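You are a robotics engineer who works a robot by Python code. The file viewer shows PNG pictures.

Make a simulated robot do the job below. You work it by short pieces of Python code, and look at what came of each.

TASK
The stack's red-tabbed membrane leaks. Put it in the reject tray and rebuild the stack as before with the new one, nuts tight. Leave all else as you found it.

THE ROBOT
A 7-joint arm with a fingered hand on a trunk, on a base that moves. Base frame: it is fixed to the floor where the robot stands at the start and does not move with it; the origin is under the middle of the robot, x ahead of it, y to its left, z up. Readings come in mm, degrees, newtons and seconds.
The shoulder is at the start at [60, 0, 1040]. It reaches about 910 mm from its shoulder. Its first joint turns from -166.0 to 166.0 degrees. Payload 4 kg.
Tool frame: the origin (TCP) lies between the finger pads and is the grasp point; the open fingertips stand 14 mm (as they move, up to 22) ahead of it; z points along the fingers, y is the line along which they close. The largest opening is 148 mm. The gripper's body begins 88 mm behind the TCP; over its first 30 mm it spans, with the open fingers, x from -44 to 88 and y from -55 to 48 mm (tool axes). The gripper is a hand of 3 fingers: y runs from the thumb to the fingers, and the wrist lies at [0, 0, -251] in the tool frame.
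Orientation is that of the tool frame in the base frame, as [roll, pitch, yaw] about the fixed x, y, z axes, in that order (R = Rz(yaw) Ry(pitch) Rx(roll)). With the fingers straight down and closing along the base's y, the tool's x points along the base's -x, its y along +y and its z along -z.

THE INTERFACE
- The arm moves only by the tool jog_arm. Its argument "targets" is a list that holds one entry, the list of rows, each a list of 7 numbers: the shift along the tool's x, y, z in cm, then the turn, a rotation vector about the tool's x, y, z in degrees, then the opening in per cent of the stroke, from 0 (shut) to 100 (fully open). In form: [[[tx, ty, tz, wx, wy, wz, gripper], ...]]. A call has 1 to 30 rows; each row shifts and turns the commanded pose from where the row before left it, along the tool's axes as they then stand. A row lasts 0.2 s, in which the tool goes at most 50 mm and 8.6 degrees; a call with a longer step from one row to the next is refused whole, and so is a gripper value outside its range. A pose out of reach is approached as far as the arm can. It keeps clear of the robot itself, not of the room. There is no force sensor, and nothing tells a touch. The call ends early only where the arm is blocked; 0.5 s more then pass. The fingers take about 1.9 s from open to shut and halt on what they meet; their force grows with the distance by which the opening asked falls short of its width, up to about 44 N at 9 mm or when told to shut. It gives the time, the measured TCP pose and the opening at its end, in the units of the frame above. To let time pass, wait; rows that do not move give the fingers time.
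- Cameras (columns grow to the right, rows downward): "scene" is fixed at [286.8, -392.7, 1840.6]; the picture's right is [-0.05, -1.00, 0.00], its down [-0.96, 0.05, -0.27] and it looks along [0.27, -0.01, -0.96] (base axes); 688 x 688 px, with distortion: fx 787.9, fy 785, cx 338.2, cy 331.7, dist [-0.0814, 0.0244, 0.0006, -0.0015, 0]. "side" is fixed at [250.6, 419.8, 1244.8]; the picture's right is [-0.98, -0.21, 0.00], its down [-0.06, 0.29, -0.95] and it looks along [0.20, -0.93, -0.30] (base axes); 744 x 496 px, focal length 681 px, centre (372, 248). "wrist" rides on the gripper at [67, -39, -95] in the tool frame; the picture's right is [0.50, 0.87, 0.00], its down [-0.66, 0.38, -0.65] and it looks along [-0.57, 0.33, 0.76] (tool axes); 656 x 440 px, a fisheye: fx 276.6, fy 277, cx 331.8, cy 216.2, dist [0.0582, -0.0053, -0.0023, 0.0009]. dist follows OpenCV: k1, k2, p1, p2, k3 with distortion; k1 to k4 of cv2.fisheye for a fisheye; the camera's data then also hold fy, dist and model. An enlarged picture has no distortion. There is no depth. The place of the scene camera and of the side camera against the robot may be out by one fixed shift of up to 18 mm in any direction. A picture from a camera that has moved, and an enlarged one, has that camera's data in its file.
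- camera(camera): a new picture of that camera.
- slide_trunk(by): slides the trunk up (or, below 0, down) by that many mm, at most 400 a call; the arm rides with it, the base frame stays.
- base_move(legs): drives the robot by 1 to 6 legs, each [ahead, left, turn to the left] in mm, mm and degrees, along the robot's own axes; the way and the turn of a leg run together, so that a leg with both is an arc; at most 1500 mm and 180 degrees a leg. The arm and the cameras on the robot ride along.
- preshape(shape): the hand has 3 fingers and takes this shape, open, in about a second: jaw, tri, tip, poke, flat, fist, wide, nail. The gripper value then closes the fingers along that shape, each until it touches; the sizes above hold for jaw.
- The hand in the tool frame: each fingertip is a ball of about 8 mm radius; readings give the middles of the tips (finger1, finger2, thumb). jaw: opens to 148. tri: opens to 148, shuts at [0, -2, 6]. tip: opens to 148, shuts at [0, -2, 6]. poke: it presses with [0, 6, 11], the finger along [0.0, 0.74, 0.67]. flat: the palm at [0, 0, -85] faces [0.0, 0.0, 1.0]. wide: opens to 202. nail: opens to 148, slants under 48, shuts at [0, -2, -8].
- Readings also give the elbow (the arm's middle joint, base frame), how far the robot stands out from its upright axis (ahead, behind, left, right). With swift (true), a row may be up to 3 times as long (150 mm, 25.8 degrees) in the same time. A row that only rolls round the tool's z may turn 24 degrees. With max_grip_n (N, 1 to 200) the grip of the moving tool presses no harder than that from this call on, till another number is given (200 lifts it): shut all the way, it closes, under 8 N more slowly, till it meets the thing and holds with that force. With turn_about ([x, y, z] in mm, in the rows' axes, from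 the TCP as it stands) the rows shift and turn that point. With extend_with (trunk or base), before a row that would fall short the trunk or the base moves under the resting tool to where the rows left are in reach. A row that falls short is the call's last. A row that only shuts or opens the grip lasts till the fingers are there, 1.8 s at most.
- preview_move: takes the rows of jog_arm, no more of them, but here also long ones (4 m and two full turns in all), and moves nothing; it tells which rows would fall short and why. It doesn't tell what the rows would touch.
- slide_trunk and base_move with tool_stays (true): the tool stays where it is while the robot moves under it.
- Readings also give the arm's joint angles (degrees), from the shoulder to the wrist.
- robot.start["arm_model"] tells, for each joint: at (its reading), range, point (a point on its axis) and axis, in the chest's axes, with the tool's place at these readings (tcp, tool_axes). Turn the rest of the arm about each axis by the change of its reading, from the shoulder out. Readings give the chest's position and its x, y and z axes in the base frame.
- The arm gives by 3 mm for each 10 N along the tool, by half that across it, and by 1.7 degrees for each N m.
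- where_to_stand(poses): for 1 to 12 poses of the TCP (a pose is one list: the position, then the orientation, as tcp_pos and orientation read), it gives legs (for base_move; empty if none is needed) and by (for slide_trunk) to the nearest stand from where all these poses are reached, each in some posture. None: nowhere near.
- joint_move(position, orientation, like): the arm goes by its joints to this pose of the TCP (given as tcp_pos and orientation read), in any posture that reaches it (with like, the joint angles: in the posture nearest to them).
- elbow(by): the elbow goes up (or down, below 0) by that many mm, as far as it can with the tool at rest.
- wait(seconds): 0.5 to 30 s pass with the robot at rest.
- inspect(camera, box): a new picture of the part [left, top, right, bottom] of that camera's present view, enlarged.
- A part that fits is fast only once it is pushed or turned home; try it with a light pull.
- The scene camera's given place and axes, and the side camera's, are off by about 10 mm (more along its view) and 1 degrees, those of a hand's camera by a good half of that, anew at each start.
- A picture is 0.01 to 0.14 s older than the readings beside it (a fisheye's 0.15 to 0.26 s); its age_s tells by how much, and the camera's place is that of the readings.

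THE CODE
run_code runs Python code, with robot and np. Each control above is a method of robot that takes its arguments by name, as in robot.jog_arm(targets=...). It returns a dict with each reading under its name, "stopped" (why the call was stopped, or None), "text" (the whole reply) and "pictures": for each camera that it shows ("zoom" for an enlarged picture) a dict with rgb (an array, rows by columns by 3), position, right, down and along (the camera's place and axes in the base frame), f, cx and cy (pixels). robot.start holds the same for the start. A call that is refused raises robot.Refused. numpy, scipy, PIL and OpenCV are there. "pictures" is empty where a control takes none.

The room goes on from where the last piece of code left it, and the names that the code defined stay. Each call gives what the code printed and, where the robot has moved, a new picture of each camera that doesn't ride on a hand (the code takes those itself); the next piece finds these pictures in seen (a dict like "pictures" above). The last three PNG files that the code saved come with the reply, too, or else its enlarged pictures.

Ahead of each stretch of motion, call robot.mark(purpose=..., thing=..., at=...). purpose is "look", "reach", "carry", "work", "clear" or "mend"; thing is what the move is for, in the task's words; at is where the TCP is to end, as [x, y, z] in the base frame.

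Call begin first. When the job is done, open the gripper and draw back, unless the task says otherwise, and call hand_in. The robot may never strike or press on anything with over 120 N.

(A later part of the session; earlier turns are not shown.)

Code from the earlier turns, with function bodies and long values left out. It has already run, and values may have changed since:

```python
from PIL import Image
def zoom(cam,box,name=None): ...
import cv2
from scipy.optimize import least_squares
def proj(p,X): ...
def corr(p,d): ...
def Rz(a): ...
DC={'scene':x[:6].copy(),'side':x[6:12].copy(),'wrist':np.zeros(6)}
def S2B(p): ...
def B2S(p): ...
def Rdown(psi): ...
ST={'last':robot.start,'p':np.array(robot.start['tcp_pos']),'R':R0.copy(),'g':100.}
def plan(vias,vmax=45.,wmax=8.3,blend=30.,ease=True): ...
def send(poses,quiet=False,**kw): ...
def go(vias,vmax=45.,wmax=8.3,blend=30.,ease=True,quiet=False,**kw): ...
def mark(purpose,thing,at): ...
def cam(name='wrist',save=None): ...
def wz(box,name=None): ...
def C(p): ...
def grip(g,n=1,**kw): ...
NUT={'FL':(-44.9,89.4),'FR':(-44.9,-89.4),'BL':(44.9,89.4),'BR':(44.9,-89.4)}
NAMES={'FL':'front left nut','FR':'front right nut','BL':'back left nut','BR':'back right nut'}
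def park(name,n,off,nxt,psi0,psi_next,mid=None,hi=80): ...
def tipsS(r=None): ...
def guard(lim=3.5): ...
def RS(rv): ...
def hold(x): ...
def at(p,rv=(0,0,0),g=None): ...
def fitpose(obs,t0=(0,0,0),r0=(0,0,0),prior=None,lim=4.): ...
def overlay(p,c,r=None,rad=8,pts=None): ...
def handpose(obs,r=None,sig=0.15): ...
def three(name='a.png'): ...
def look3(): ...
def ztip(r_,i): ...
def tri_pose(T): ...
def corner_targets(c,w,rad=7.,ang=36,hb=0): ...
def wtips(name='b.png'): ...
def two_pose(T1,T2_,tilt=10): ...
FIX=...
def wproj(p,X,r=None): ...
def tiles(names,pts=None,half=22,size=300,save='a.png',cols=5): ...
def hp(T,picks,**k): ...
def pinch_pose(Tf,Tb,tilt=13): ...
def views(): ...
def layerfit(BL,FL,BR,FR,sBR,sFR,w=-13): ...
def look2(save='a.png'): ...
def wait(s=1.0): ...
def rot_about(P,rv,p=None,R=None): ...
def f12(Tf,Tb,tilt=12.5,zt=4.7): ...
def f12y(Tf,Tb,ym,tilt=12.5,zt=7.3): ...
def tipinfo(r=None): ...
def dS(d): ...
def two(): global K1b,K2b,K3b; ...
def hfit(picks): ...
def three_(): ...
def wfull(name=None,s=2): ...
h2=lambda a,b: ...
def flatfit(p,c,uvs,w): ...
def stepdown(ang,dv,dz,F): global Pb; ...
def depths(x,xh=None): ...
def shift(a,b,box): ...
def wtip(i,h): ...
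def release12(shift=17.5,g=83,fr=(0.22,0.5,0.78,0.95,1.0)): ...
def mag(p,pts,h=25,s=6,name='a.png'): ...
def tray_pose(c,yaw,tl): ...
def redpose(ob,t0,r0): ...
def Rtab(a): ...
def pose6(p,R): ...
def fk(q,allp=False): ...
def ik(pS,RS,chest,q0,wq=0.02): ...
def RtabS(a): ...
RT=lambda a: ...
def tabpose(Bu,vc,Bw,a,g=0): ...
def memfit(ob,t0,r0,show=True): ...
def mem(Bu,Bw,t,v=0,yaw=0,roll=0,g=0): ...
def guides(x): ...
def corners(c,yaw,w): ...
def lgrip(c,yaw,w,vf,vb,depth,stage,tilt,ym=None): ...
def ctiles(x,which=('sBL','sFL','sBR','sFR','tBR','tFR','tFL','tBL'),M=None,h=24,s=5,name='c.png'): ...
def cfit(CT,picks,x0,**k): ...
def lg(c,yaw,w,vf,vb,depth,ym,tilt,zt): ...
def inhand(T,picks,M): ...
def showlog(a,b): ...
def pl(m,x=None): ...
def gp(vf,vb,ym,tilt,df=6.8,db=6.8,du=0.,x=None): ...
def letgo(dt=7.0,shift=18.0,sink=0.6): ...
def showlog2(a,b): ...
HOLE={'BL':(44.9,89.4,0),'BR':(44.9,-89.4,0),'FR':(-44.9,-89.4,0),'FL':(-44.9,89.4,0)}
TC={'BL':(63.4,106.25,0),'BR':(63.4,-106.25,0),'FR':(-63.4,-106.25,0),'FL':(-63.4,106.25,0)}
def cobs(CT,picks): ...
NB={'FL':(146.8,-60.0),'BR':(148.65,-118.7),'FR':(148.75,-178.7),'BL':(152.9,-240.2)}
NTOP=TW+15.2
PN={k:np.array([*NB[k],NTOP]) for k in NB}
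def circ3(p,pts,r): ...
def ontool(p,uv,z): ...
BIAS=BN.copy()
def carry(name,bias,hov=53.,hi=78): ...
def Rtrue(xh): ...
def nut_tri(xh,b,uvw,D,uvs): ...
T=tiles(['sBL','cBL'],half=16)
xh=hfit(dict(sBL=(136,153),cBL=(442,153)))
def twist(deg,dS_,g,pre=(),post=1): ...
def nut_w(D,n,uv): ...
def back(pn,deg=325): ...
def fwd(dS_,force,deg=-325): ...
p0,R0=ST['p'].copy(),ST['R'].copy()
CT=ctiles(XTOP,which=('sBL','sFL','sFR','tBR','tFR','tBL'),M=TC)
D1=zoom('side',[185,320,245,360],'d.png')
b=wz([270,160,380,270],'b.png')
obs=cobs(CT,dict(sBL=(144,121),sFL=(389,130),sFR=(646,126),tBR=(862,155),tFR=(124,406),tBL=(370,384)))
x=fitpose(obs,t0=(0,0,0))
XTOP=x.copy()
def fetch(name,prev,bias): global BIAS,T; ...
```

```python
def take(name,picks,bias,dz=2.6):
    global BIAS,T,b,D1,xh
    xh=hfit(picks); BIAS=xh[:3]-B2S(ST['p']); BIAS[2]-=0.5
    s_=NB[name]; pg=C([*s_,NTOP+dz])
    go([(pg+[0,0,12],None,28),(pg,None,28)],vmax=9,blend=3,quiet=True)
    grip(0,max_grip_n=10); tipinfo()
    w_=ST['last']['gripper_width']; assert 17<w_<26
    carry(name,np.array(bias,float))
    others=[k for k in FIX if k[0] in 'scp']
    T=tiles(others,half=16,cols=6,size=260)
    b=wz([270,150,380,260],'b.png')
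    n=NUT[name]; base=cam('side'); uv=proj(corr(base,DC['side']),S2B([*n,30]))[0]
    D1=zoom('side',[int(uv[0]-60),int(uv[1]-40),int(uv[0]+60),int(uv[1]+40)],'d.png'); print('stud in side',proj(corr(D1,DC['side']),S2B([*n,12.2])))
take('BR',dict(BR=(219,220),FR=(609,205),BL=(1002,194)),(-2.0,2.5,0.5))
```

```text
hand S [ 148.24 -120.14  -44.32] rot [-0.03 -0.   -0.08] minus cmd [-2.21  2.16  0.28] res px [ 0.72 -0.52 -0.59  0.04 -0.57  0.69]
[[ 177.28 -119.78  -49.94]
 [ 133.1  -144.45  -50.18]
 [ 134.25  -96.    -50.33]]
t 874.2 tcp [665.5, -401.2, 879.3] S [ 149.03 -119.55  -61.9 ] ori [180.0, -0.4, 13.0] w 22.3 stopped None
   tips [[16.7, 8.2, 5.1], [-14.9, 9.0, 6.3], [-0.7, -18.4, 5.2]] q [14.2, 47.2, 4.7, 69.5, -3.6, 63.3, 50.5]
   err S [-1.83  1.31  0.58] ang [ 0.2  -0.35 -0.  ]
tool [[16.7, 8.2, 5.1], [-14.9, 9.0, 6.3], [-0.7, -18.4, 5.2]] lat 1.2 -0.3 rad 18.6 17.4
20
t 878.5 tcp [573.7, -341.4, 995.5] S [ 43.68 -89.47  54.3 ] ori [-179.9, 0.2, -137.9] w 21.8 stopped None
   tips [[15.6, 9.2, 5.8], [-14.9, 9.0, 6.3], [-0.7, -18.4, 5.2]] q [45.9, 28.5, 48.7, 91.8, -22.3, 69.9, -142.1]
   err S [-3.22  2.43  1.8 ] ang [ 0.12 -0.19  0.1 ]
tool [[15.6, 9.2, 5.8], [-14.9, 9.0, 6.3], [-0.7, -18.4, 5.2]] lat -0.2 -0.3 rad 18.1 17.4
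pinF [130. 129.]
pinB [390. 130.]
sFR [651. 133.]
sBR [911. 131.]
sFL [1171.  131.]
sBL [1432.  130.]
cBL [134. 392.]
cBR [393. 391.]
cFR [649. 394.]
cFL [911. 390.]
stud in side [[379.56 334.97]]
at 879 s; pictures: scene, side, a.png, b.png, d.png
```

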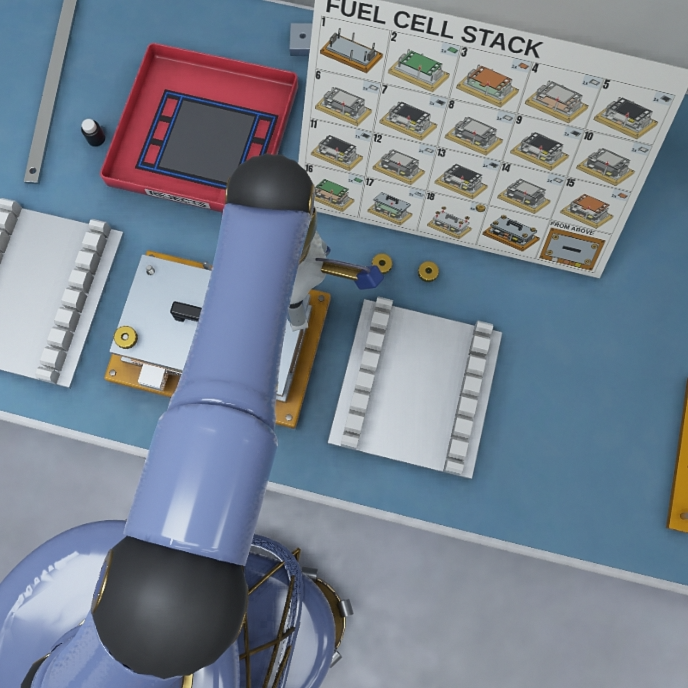

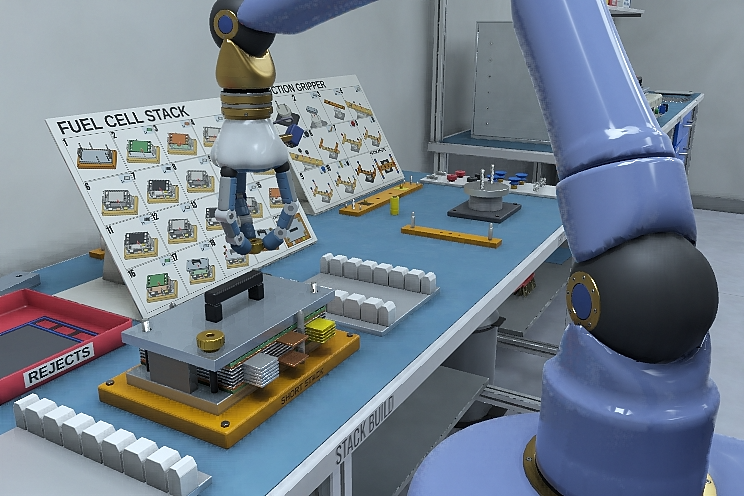

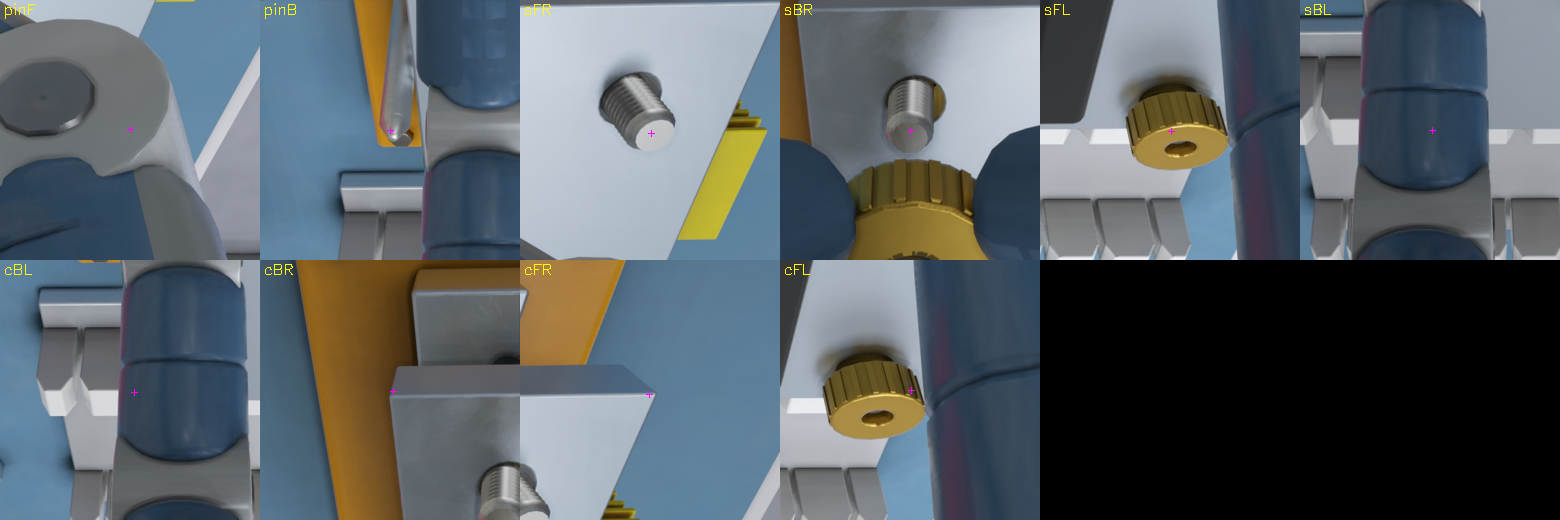

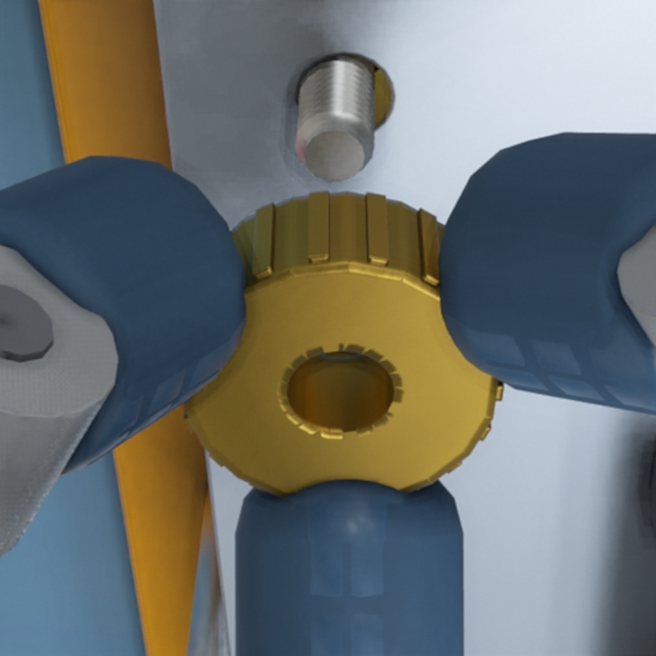

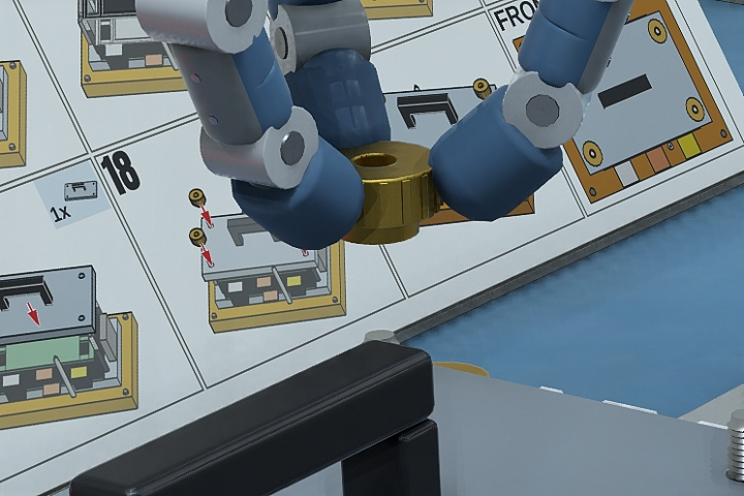

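```python
xh=hfit(dict(pinB=(395,138),sFR=(654,135),sBR=(910,137),cBR=(391,392),cFR=(655,394)))
t,X=nut_tri(xh,b,(341,392),D1,np.array([375,160]))
print('stud top seen', xh[:3]+Rtrue(xh)@ontool(b,(333,156),xh[2]-12.2))
cN=circ3(b,[(186,400),(497,388),(341,267),(232,470),(452,468),(250,285),(432,288)],12.59)
```

```text
hand S [ 43.69 -89.19  52.68] rot [-0.07  0.04 -0.19] minus cmd [-3.21  2.71  0.18] res px [-3.81 -2.43  1.94  0.14  1.07 -2.3  -0.04  2.86 -0.46  0.8 ]
[[ 27.79 -97.83  46.84]
 [ 43.65 -71.78  46.4 ]
 [ 59.85 -98.05  47.52]]
nut tool [ 0.46 -0.36  3.34] S [ 43.77 -89.76  49.34] res [0.92 0.41]
stud top seen [ 45.29 -88.81  12.2 ]
circle (tool) [ 0.69 -0.56  2.97] res [-0.04  0.05 -0.16  0.05 -0.07  0.09  0.08]
at 879 s; pictures: none, as the robot has not moved
```

```python
def sink(name,d):
    global b,D1,T
    p0=ST['p'].copy(); Rn=ST['R'].copy(); d=np.array(d,float)
    ps=plan([(p0+dS([d[0],d[1],d[2]*0.5]),Rn,0),(p0+dS(d),Rn,0)],vmax=8,blend=4)
    send(ps+[ps[-1]]); tipinfo(); look(name)
def look(name,ks=None):
    global b,D1,T
    if ks: T=tiles(ks,half=16,cols=6,size=260)
    b=wz([270,150,380,260],'b.png')
    n=NUT[name]; base=cam('side'); uv=proj(corr(base,DC['side']),S2B([*n,20]))[0]
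    D1=zoom('side',[int(uv[0]-45),int(uv[1]-30),int(uv[0]+45),int(uv[1]+30)],'d.png'); print('axis in side',[(w,proj(corr(D1,DC['side']),S2B([*n,w]))[0].round(1).tolist()) for w in (12.2,15.05,20,29.4)])
sink('BR',(1.4,1.1,-20.0))
T=tiles(['pinB','sFR','cBR','cFR'],half=16,cols=6,size=260)
```

```text
t 879.9 tcp [576.0, -341.1, 975.1] S [ 45.79 -88.5   33.9 ] ori [-179.8, 0.2, -138.0] w 21.8 stopped None
   tips [[15.6, 9.2, 5.8], [-14.9, 9.0, 6.3], [-0.7, -18.4, 5.2]] q [45.0, 30.0, 47.7, 93.4, -23.6, 67.0, -140.8]
   err S [-2.51  2.3   1.4 ] ang [ 0.07 -0.27 -0.  ]
tool [[15.6, 9.2, 5.8], [-14.9, 9.0, 6.3], [-0.7, -18.4, 5.2]] lat -0.2 -0.3 rad 18.1 17.4
axis in side [(12.2, [382.0, 297.8]), (15.05, [381.1, 280.2]), (20, [379.5, 249.4]), (29.4, [376.4, 190.6])]
pinB [134. 130.]
sFR [391. 133.]
cBR [654. 134.]
cFR [907. 133.]
at 880 s; pictures: scene, side, b.png, d.png, a.png
```

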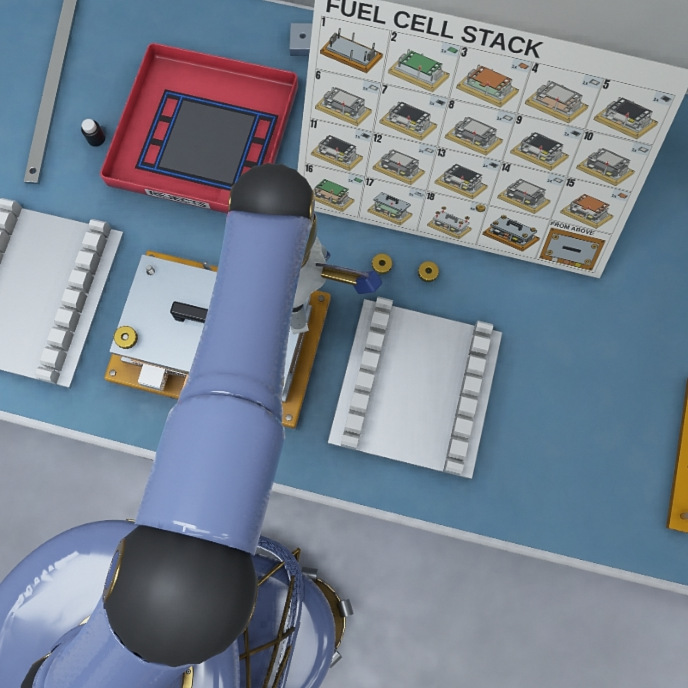

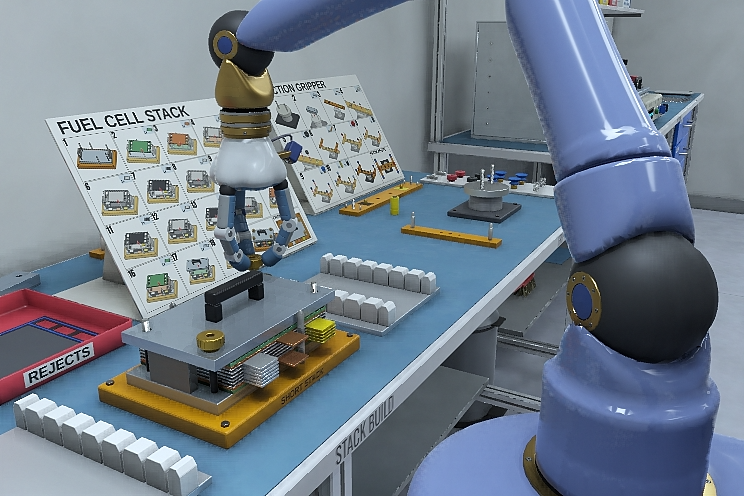

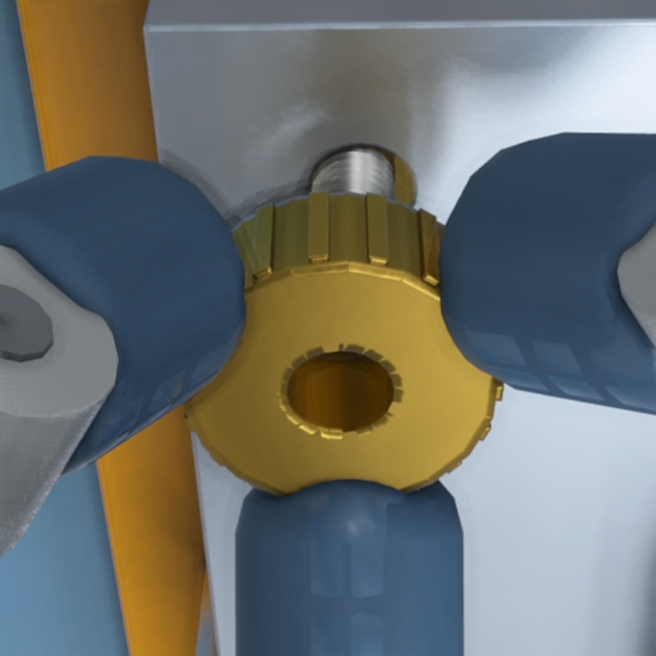

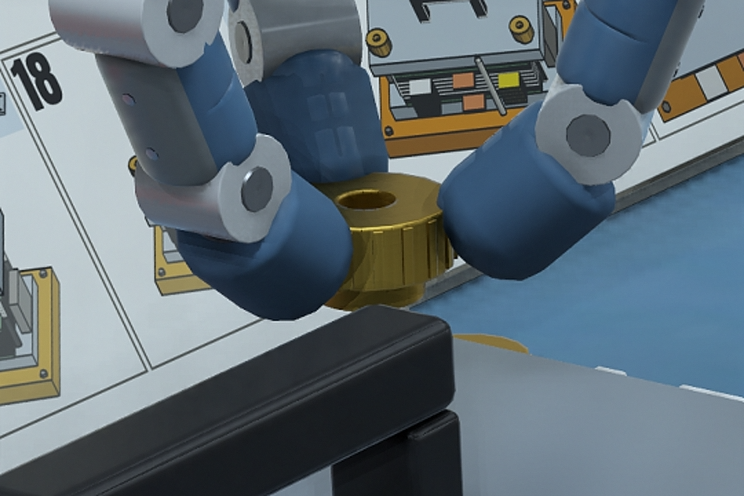

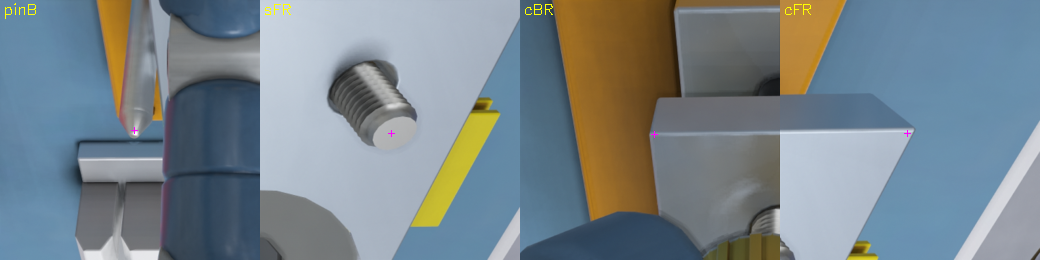

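```python
xh=hfit(dict(pinB=(135,135),sFR=(394,133),cBR=(650,133),cFR=(914,130)))
t,X=nut_tri(xh,b,(341,392),D1,np.array([366,199]))
def holefit(xh,b,pts,r=5.0,w=0.12):
    P=np.array([(xh[:3]+Rtrue(xh)@ontool(b,uv,xh[2]-w))[:2] for uv in pts])
    s=least_squares(lambda c: np.hypot(*(P-c).T)-r,P.mean(0)+(xh[:2]-P.mean(0))*0.7); print('hole',s.x,'res',s.fun.round(2)); return s.x
h=holefit(xh,b,[(309,190),(324,157),(362,144),(400,157),(416,188)])
print('hole expected',pl(HOLE['BR'],XTOP))
```

```text
hand S [ 45.56 -87.77  32.68] rot [-0.05  0.03 -0.12] minus cmd [-2.74  3.03  0.18] res px [-2.06 -1.58  1.58  0.05  0.52  0.5  -0.78  0.42]
[[ 29.67 -96.41  26.8 ]
 [ 45.54 -70.37  26.38]
 [ 61.72 -96.64  27.54]]
nut tool [-0.17 -0.02  4.17] S [ 45.69 -87.64  28.5 ] res [-0.86 -0.38]
hole [ 44.22 -88.68] res [ 0.06  0.04 -0.03  0.01  0.08]
hole expected [ 44.46 -89.05   0.27]
at 880 s; pictures: none, as the robot has not moved
```

```python
def enter(name,dd,h=5.0):
    p0=ST['p'].copy(); Rn=ST['R'].copy(); dd=np.array([dd[0],dd[1],0.])
    send([(p0+dS(dd+[0,0,-x_]),Rn,0) for x_ in (0.3,1.4,h*0.62,h,h)]); tipinfo(); look(name)
enter('BR',(-0.85,-1.2),4.6)
```

```text
t 881.3 tcp [576.5, -342.2, 970.0] S [ 46.59 -89.41  28.8 ] ori [-179.8, 0.2, -138.0] w 21.5 stopped None
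   tips [[15.6, 9.2, 4.8], [-15.7, 7.6, 5.9], [-0.7, -18.4, 5.2]] q [45.1, 30.2, 47.6, 93.9, -23.8, 66.4, -140.8]
   err S [-0.86  2.59  0.9 ] ang [ 0.07 -0.27 -0.  ]
tool [[15.6, 9.2, 4.8], [-15.7, 7.6, 5.9], [-0.7, -18.4, 5.2]] lat -0.2 1.3 rad 18.1 17.4
axis in side [(12.2, [382.0, 297.8]), (15.05, [381.1, 280.2]), (20, [379.5, 249.4]), (29.4, [376.4, 190.6])]
at 881 s; pictures: scene, side, b.png, d.png
```

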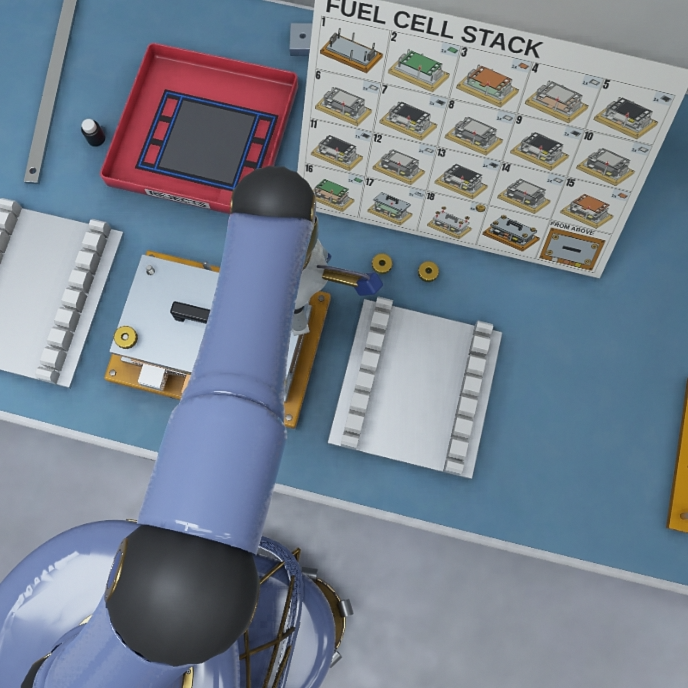

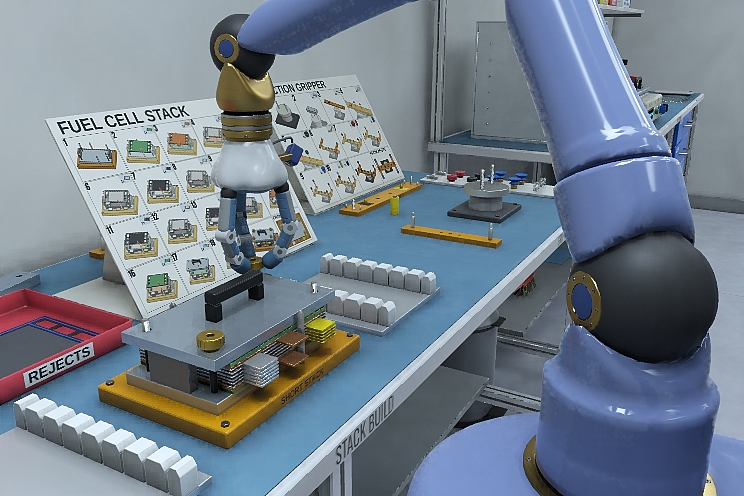

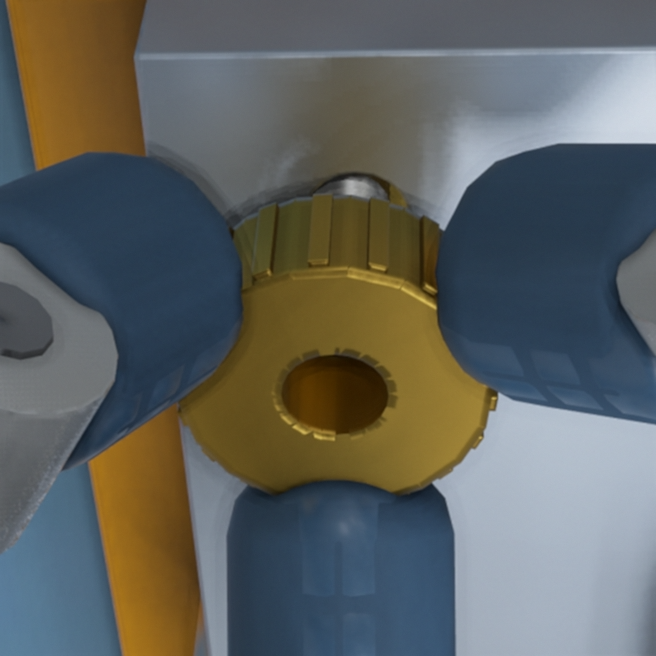

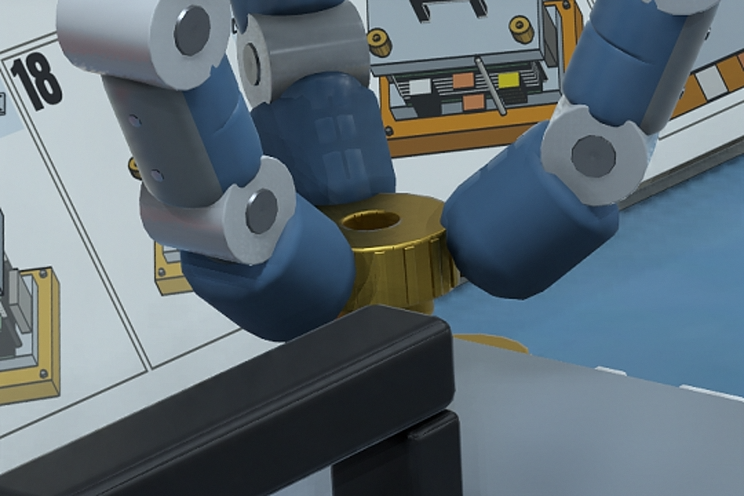

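```python
p0=ST['p'].copy(); Rn=ST['R'].copy()
send([(p0+dS(d),Rn,0) for d in ([-1.0,0,0],[-1.5,0,-0.8],[-1.5,0,-2.4],[-1.5,0,-2.4])]); tipinfo(); look('BR')
```

```text
t 882.4 tcp [573.8, -342.3, 967.7] S [ 44.04 -90.3   26.5 ] ori [-179.8, 0.2, -138.0] w 21.5 stopped None
   tips [[15.6, 8.0, 5.3], [-14.8, 8.1, 5.7], [0.2, -18.4, 6.0]] q [45.3, 30.0, 47.6, 94.6, -23.8, 65.8, -140.8]
   err S [-1.91  1.7   1.  ] ang [ 0.07 -0.27 -0.  ]
tool [[15.6, 8.0, 5.3], [-14.8, 8.1, 5.7], [0.2, -18.4, 6.0]] lat 0.9 0.4 rad 17.5 16.9
axis in side [(12.2, [382.0, 297.8]), (15.05, [381.1, 280.2]), (20, [379.5, 249.4]), (29.4, [376.4, 190.6])]
at 882 s; pictures: scene, side, b.png, d.png
```

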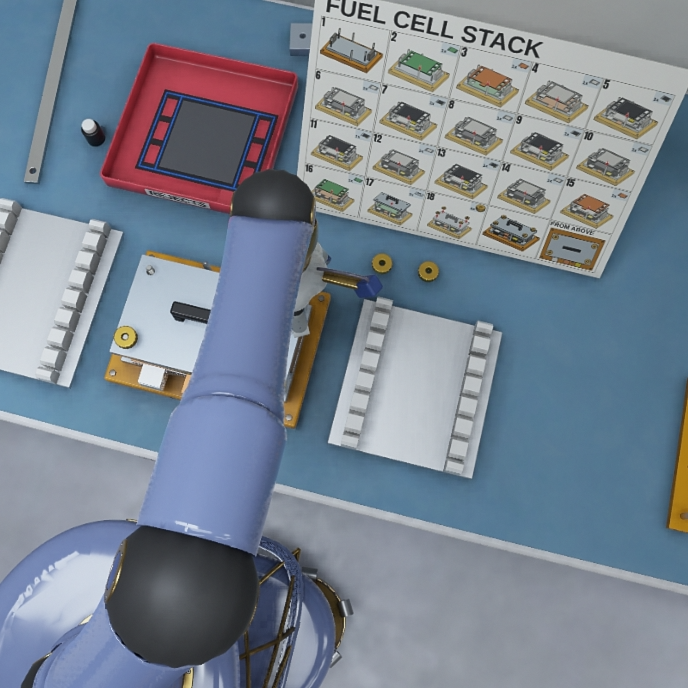

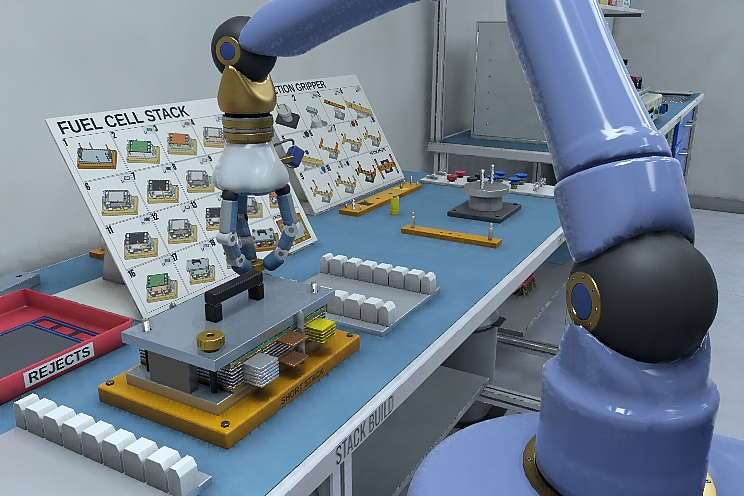

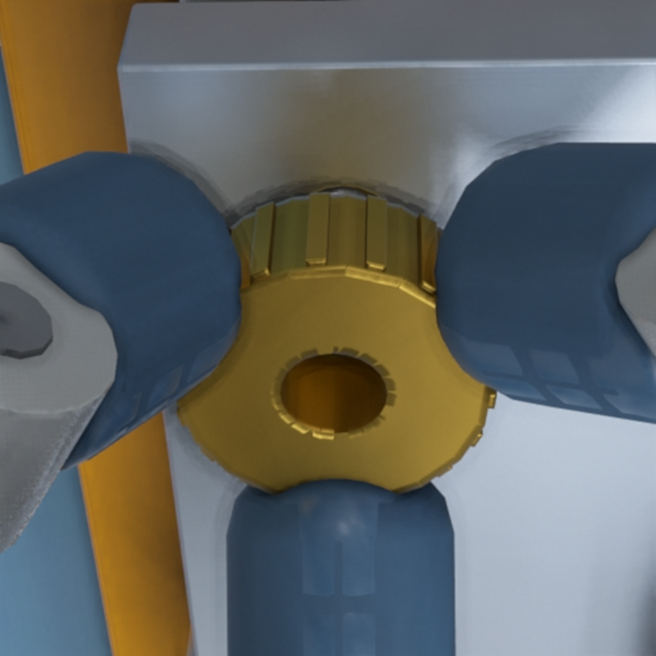

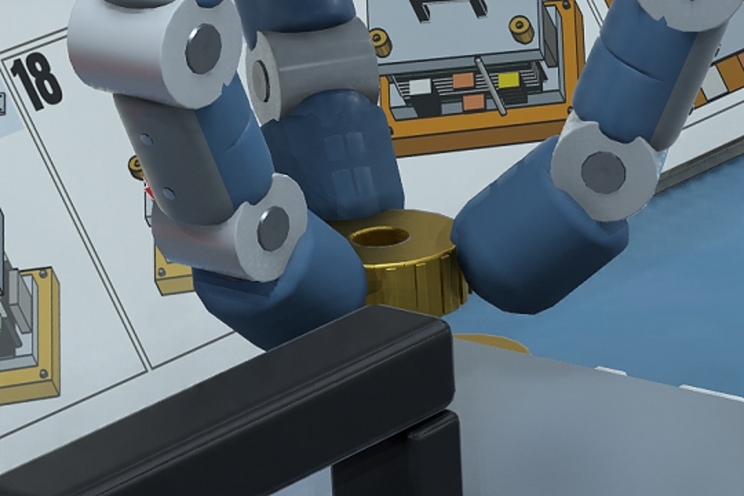

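```python
mark('work',NAMES['BR']+' (screw on)',S2B([*NUT['BR'],17]))
p0=ST['p'].copy(); Rn=ST['R'].copy()
ps=twist(-325,(0.5,0.4,-1.5),0,pre=[(p0+dS([0,0,-1.2]),Rn,0),(p0+dS([0,0,-2.2]),Rn,0)])
send(ps,swift=True); tipinfo(); look('BR')
```

```text
t 886.4 tcp [574.2, -342.1, 964.4] S [ 44.37 -89.99  23.2 ] ori [-179.6, -0.1, -103.0] w 21.6 stopped None
   tips [[14.9, 8.7, 6.0], [-14.8, 8.1, 5.7], [-0.2, -18.4, 5.5]] q [-1.9, 23.7, -16.1, 95.0, 7.4, 61.9, 159.6]
   err S [-2.08  1.61  1.4 ] ang [-0.07 -0.41  0.  ]
tool [[14.9, 8.7, 6.0], [-14.8, 8.1, 5.7], [-0.2, -18.4, 5.5]] lat -0.1 0.4 rad 17.3 16.9
axis in side [(12.2, [382.0, 297.8]), (15.05, [381.1, 280.2]), (20, [379.5, 249.4]), (29.4, [376.4, 190.6])]
at 886 s; pictures: scene, side, b.png, d.png
```

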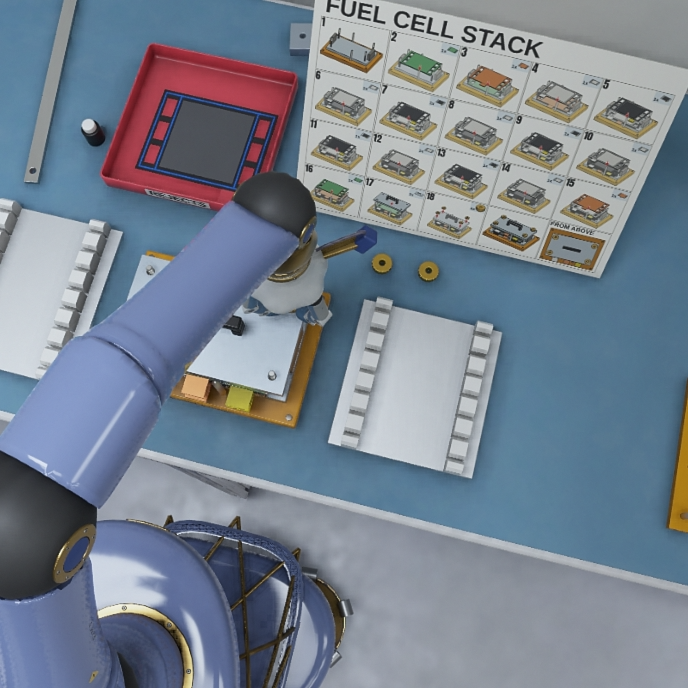

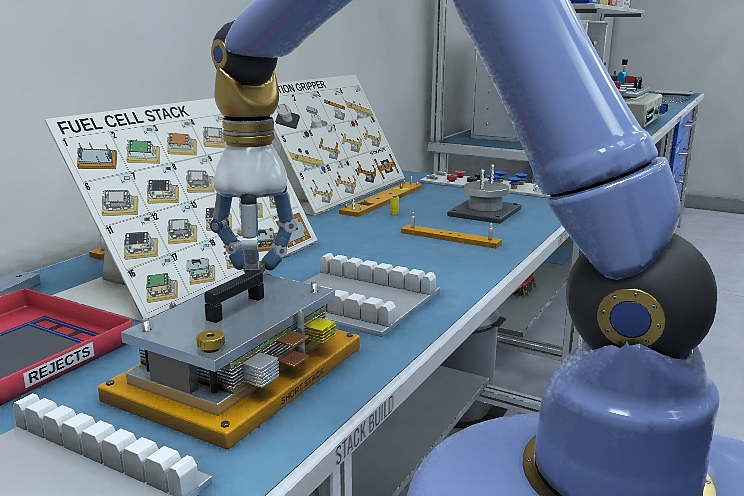

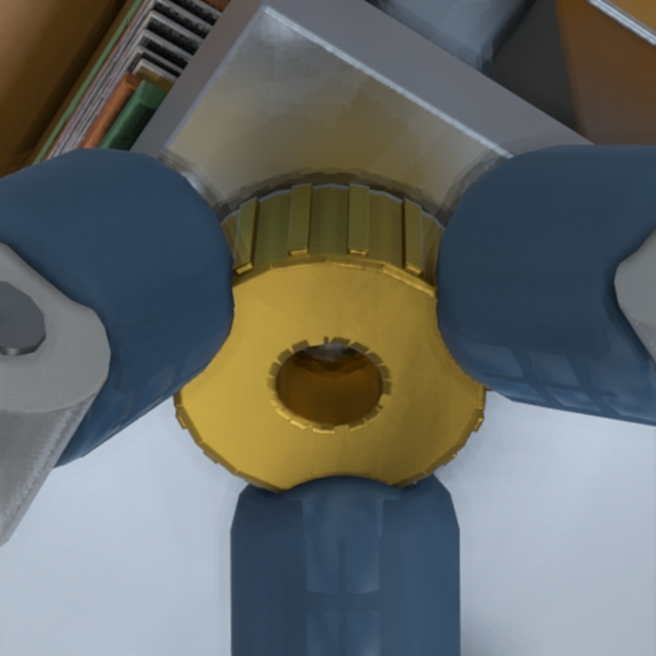

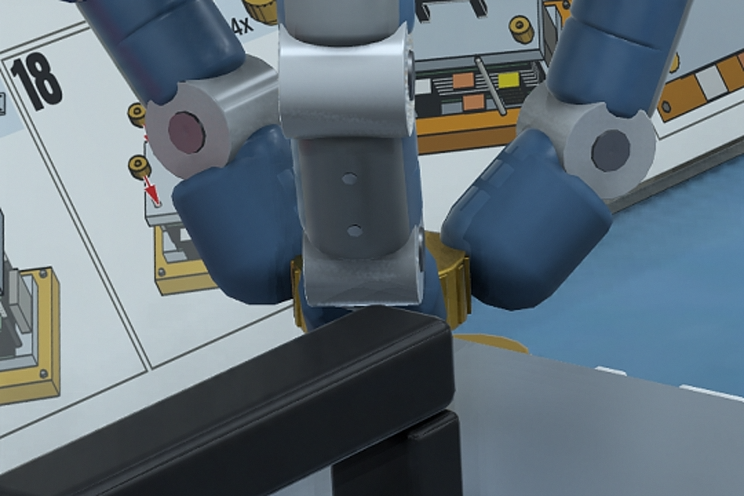

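```python
def sidez(name):
    n=NUT[name]; base=cam('side'); uv=proj(corr(base,DC['side']),S2B([*n,14]))[0]
    D=zoom('side',[int(uv[0]-30),int(uv[1]-20),int(uv[0]+30),int(uv[1]+20)]); im=D['rgb'].copy()
    for w in (15.05,16.3,17.55,18.8):
        q=proj(corr(D,DC['side']),S2B([*n,w]))[0]; cv2.line(im,(int(round(q[0]))-4,int(round(q[1]))),(int(round(q[0]))+4,int(round(q[1]))),(255,0,255))
    return im[60:400,130:620]
def rundown(name,ws,xy=None,deg=335,force=13):
    ims=[]; ds=[]
    for k in range(len(ws)-1):
        pn=B2S(ST['p']); pn[2]=ws[k]
        if xy is not None: pn[:2]=xy
        back(S2B(pn),deg); ims.append(wz([270,160,380,270])['rgb']); ds.append(sidez(name))
        fwd((0,0,ws[k+1]-ws[k]),force,-deg)
    ims.append(wz([270,160,380,270])['rgb']); ds.append(sidez(name))
    Image.fromarray(np.hstack(ims)).resize((400*len(ims),400)).save('b.png'); Image.fromarray(np.hstack(ds)).save('d.png')
rundown('BR',[20.0,18.9,17.8,16.8])
```

```text
t 891.2 tcp [572.6, -342.8, 961.3] S [ 43.04 -91.13  20.1 ] ori [180.0, 0.0, -127.6] w 41.2 stopped None
   tips [[24.6, 15.0, 6.4], [-25.2, 14.0, 6.5], [0.2, -28.7, 5.5]] q [46.7, 31.7, 50.2, 94.7, -26.2, 66.2, -149.3]
   err S [-3.41  0.47  0.1 ] ang [0.  0.  0.4]
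t 895.7 tcp [573.9, -343.9, 960.4] S [ 44.61 -91.8   19.2 ] ori [-179.6, 0.0, -103.5] w 20.3 stopped None
   tips [[13.1, 9.6, 5.8], [-15.2, 8.0, 7.4], [-0.2, -19.0, 6.6]] q [-2.1, 24.2, -16.6, 95.1, 7.7, 61.4, 159.7]
   err S [-1.84 -0.2   0.3 ] ang [ 0.03 -0.4  -0.5 ]
tool [[13.1, 9.6, 5.8], [-15.2, 8.0, 7.4], [-0.2, -19.0, 6.6]] lat -1.8 0.7 rad 16.1 17.2
t 900.6 tcp [574.1, -342.9, 961.3] S [ 44.51 -90.78  20.1 ] ori [-179.9, 0.1, -128.1] w 40.8 stopped None
   tips [[25.4, 14.4, 5.6], [-24.5, 14.2, 7.1], [-0.9, -29.2, 6.3]] q [46.6, 31.6, 49.9, 95.0, -26.1, 65.7, -148.9]
   err S [-1.94  0.82  1.2 ] ang [ 0.06 -0.13 -0.1 ]
t 905.1 tcp [572.9, -342.1, 957.9] S [ 43.12 -90.37  16.7 ] ori [-179.9, 0.1, -103.3] w 21.8 stopped None
   tips [[14.5, 8.2, 5.0], [-15.2, 9.1, 5.8], [0.1, -18.7, 5.0]] q [-2.4, 24.4, -17.0, 95.3, 8.1, 61.3, 159.2]
   err S [-3.33  1.23 -1.1 ] ang [ 0.11 -0.09 -0.3 ]
tool [[14.5, 8.2, 5.0], [-15.2, 9.1, 5.8], [0.1, -18.7, 5.0]] lat 0.1 -0.3 rad 16.7 17.7
t 909.9 tcp [575.8, -341.0, 959.0] S [ 45.57 -88.46  17.8 ] ori [179.9, 0.1, -127.7] w 41.0 stopped None
   tips [[24.8, 13.6, 6.2], [-25.9, 14.2, 6.1], [0.0, -29.4, 6.8]] q [46.7, 32.0, 50.2, 95.0, -26.4, 65.8, -148.9]
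   err S [-0.88  3.14 -0.  ] ang [0.13 0.06 0.3 ]
t 914.4 tcp [573.8, -341.0, 957.2] S [ 43.66 -89.05  16.  ] ori [-180.0, 0.0, -103.2] w 20.6 stopped None
   tips [[15.1, 8.8, 4.8], [-12.7, 7.9, 5.7], [-0.2, -18.5, 5.7]] q [-2.5, 24.6, -17.0, 95.4, 8.0, 61.2, 159.2]
   err S [-2.79  2.55 -0.8 ] ang [ 0.  -0.  -0.2]
tool [[15.1, 8.8, 4.8], [-12.7, 7.9, 5.7], [-0.2, -18.5, 5.7]] lat -0.1 -0.5 rad 17.5 14.9
at 914 s; pictures: scene, side, b.png, d.png
```

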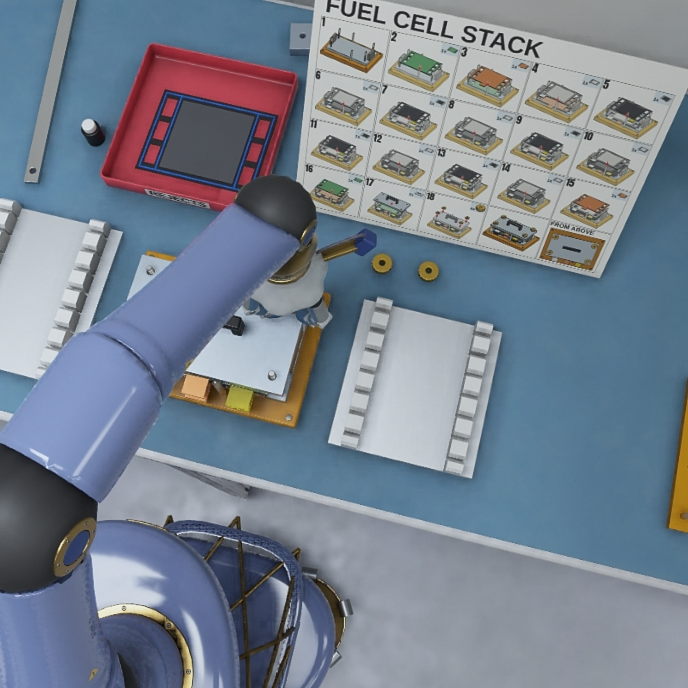

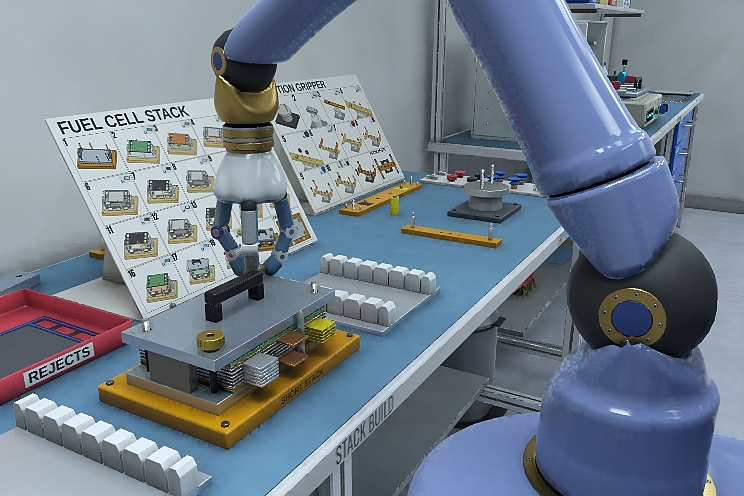

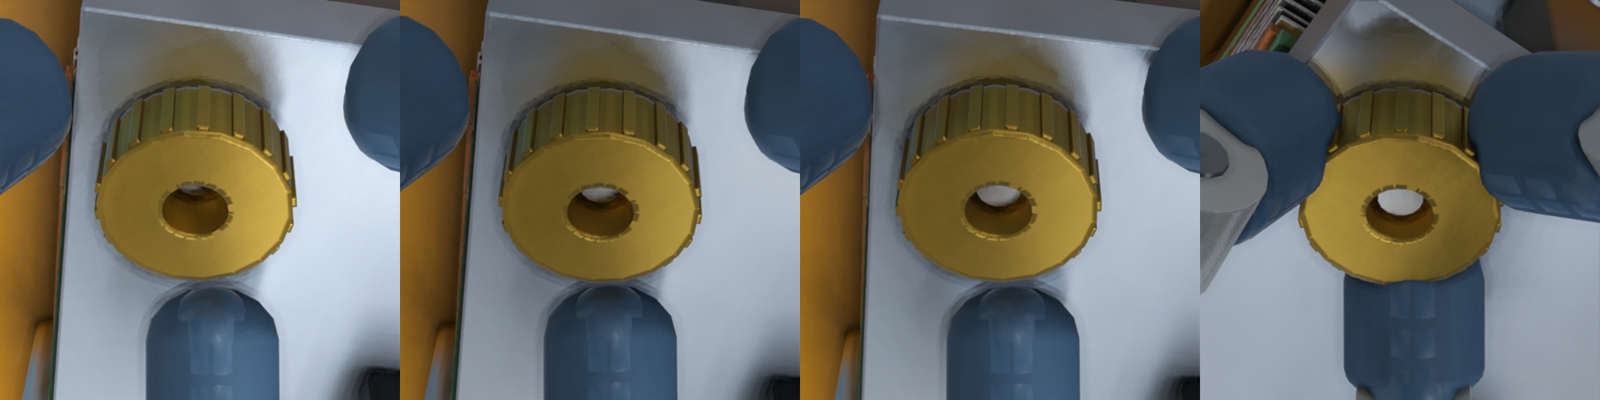

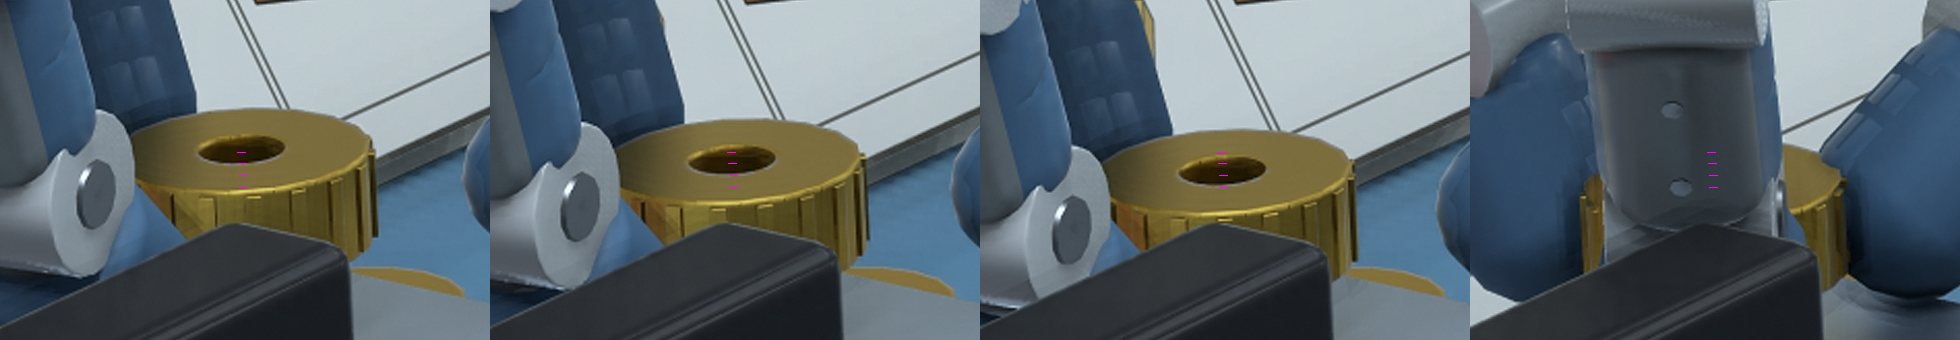

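```python
def ridge(b):
    """angle (deg, mod 20) of the knurl in a wrist zoom, from the picture's brightness round the near side"""
    return None
pn=B2S(ST['p']); pn[2]=17.2; pn[0]+=0.8
back(S2B(pn),300); D=[sidez('BR')]
mark('work',NAMES['BR']+' (tighten)',S2B([*NUT['BR'],17]))
send([(ST['p'],ST['R'],0)],max_grip_n=30); ims=[wz([270,160,380,270])['rgb']]; tipinfo()
send(twist(-170,(0,0,-0.4),0),swift=True); tipinfo(); ims.append(wz([270,160,380,270])['rgb']); D.append(sidez('BR'))
def step(a=30,dw=0.):
    p0,R0=ST['p'].copy(),ST['R'].copy()
    send([(p0+dS([0,0,dw*f]),R0@Rz(a*f),0) for f in (0.23,0.5,0.77,1,1)]); tipinfo(); return wz([270,160,380,270])['rgb']
ims.append(step()); D.append(sidez('BR'))
Image.fromarray(np.hstack(ims)).save('b.png'); Image.fromarray(np.hstack(D)).save('d.png')
CT=ctiles(XTOP,which=('sBL','sFL','sFR','tFR','tFL','tBL'),M=TC)
```

```text
t 918.9 tcp [573.3, -343.2, 958.1] S [ 43.83 -91.3   16.9 ] ori [-179.8, -0.1, -162.7] w 42.0 stopped None
   tips [[24.0, 13.6, 6.0], [-25.1, 14.0, 5.7], [0.0, -28.7, 5.8]] q [42.0, 29.5, 42.7, 95.0, -21.9, 64.2, -117.5]
   err S [-3.42  0.3  -0.3 ] ang [-0.22 -0.03  0.3 ]
t 920.6 tcp [575.9, -342.6, 957.5] S [ 46.14 -89.96  16.3 ] ori [-179.9, -0.1, -163.0] w 21.1 stopped None
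   tips [[13.6, 8.6, 4.4], [-13.8, 10.5, 5.0], [-0.4, -16.6, 4.9]] q [41.9, 29.6, 42.6, 95.1, -22.0, 64.1, -117.4]
   err S [-1.11  1.64 -0.9 ] ang [-0.14  0.03  0.  ]
tool [[13.6, 8.6, 4.4], [-13.8, 10.5, 5.0], [-0.4, -16.6, 4.9]] lat -0.6 -2.2 rad 16.1 17.2
t 922.9 tcp [575.8, -343.2, 955.8] S [ 46.22 -90.57  14.6 ] ori [179.8, 0.1, 26.9] w 21.3 stopped None
   tips [[12.7, 8.0, 5.3], [-14.3, 10.5, 5.0], [-0.4, -16.6, 4.9]] q [14.7, 24.2, 5.6, 94.9, -2.8, 61.0, 37.8]
   err S [-1.03  1.03 -2.2 ] ang [-0.21 -0.07 -0.1 ]
tool [[12.7, 8.0, 5.3], [-14.3, 10.5, 5.0], [-0.4, -16.6, 4.9]] lat -0.6 -1.9 rad 15.0 17.6
t 924.3 tcp [575.1, -343.6, 955.8] S [ 45.67 -91.16  14.6 ] ori [-180.0, 0.0, -2.7] w 21.4 stopped None
   tips [[14.8, 6.5, 5.2], [-11.3, 11.6, 4.5], [-0.3, -17.5, 4.8]] q [12.3, 24.0, 2.2, 95.1, -1.1, 60.7, 65.9]
   err S [-1.58  0.44 -2.2 ] ang [0.  0.  0.3]
tool [[14.8, 6.5, 5.2], [-11.3, 11.6, 4.5], [-0.3, -17.5, 4.8]] lat 1.8 -4.4 rad 16.1 15.6
{'sBL': (122, 122), 'sFL': (367, 122), 'sFR': (612, 122), 'tFR': (857, 122), 'tFL': (122, 367), 'tBL': (367, 367)}
at 924 s; pictures: scene, side, b.png, d.png, c.png
```

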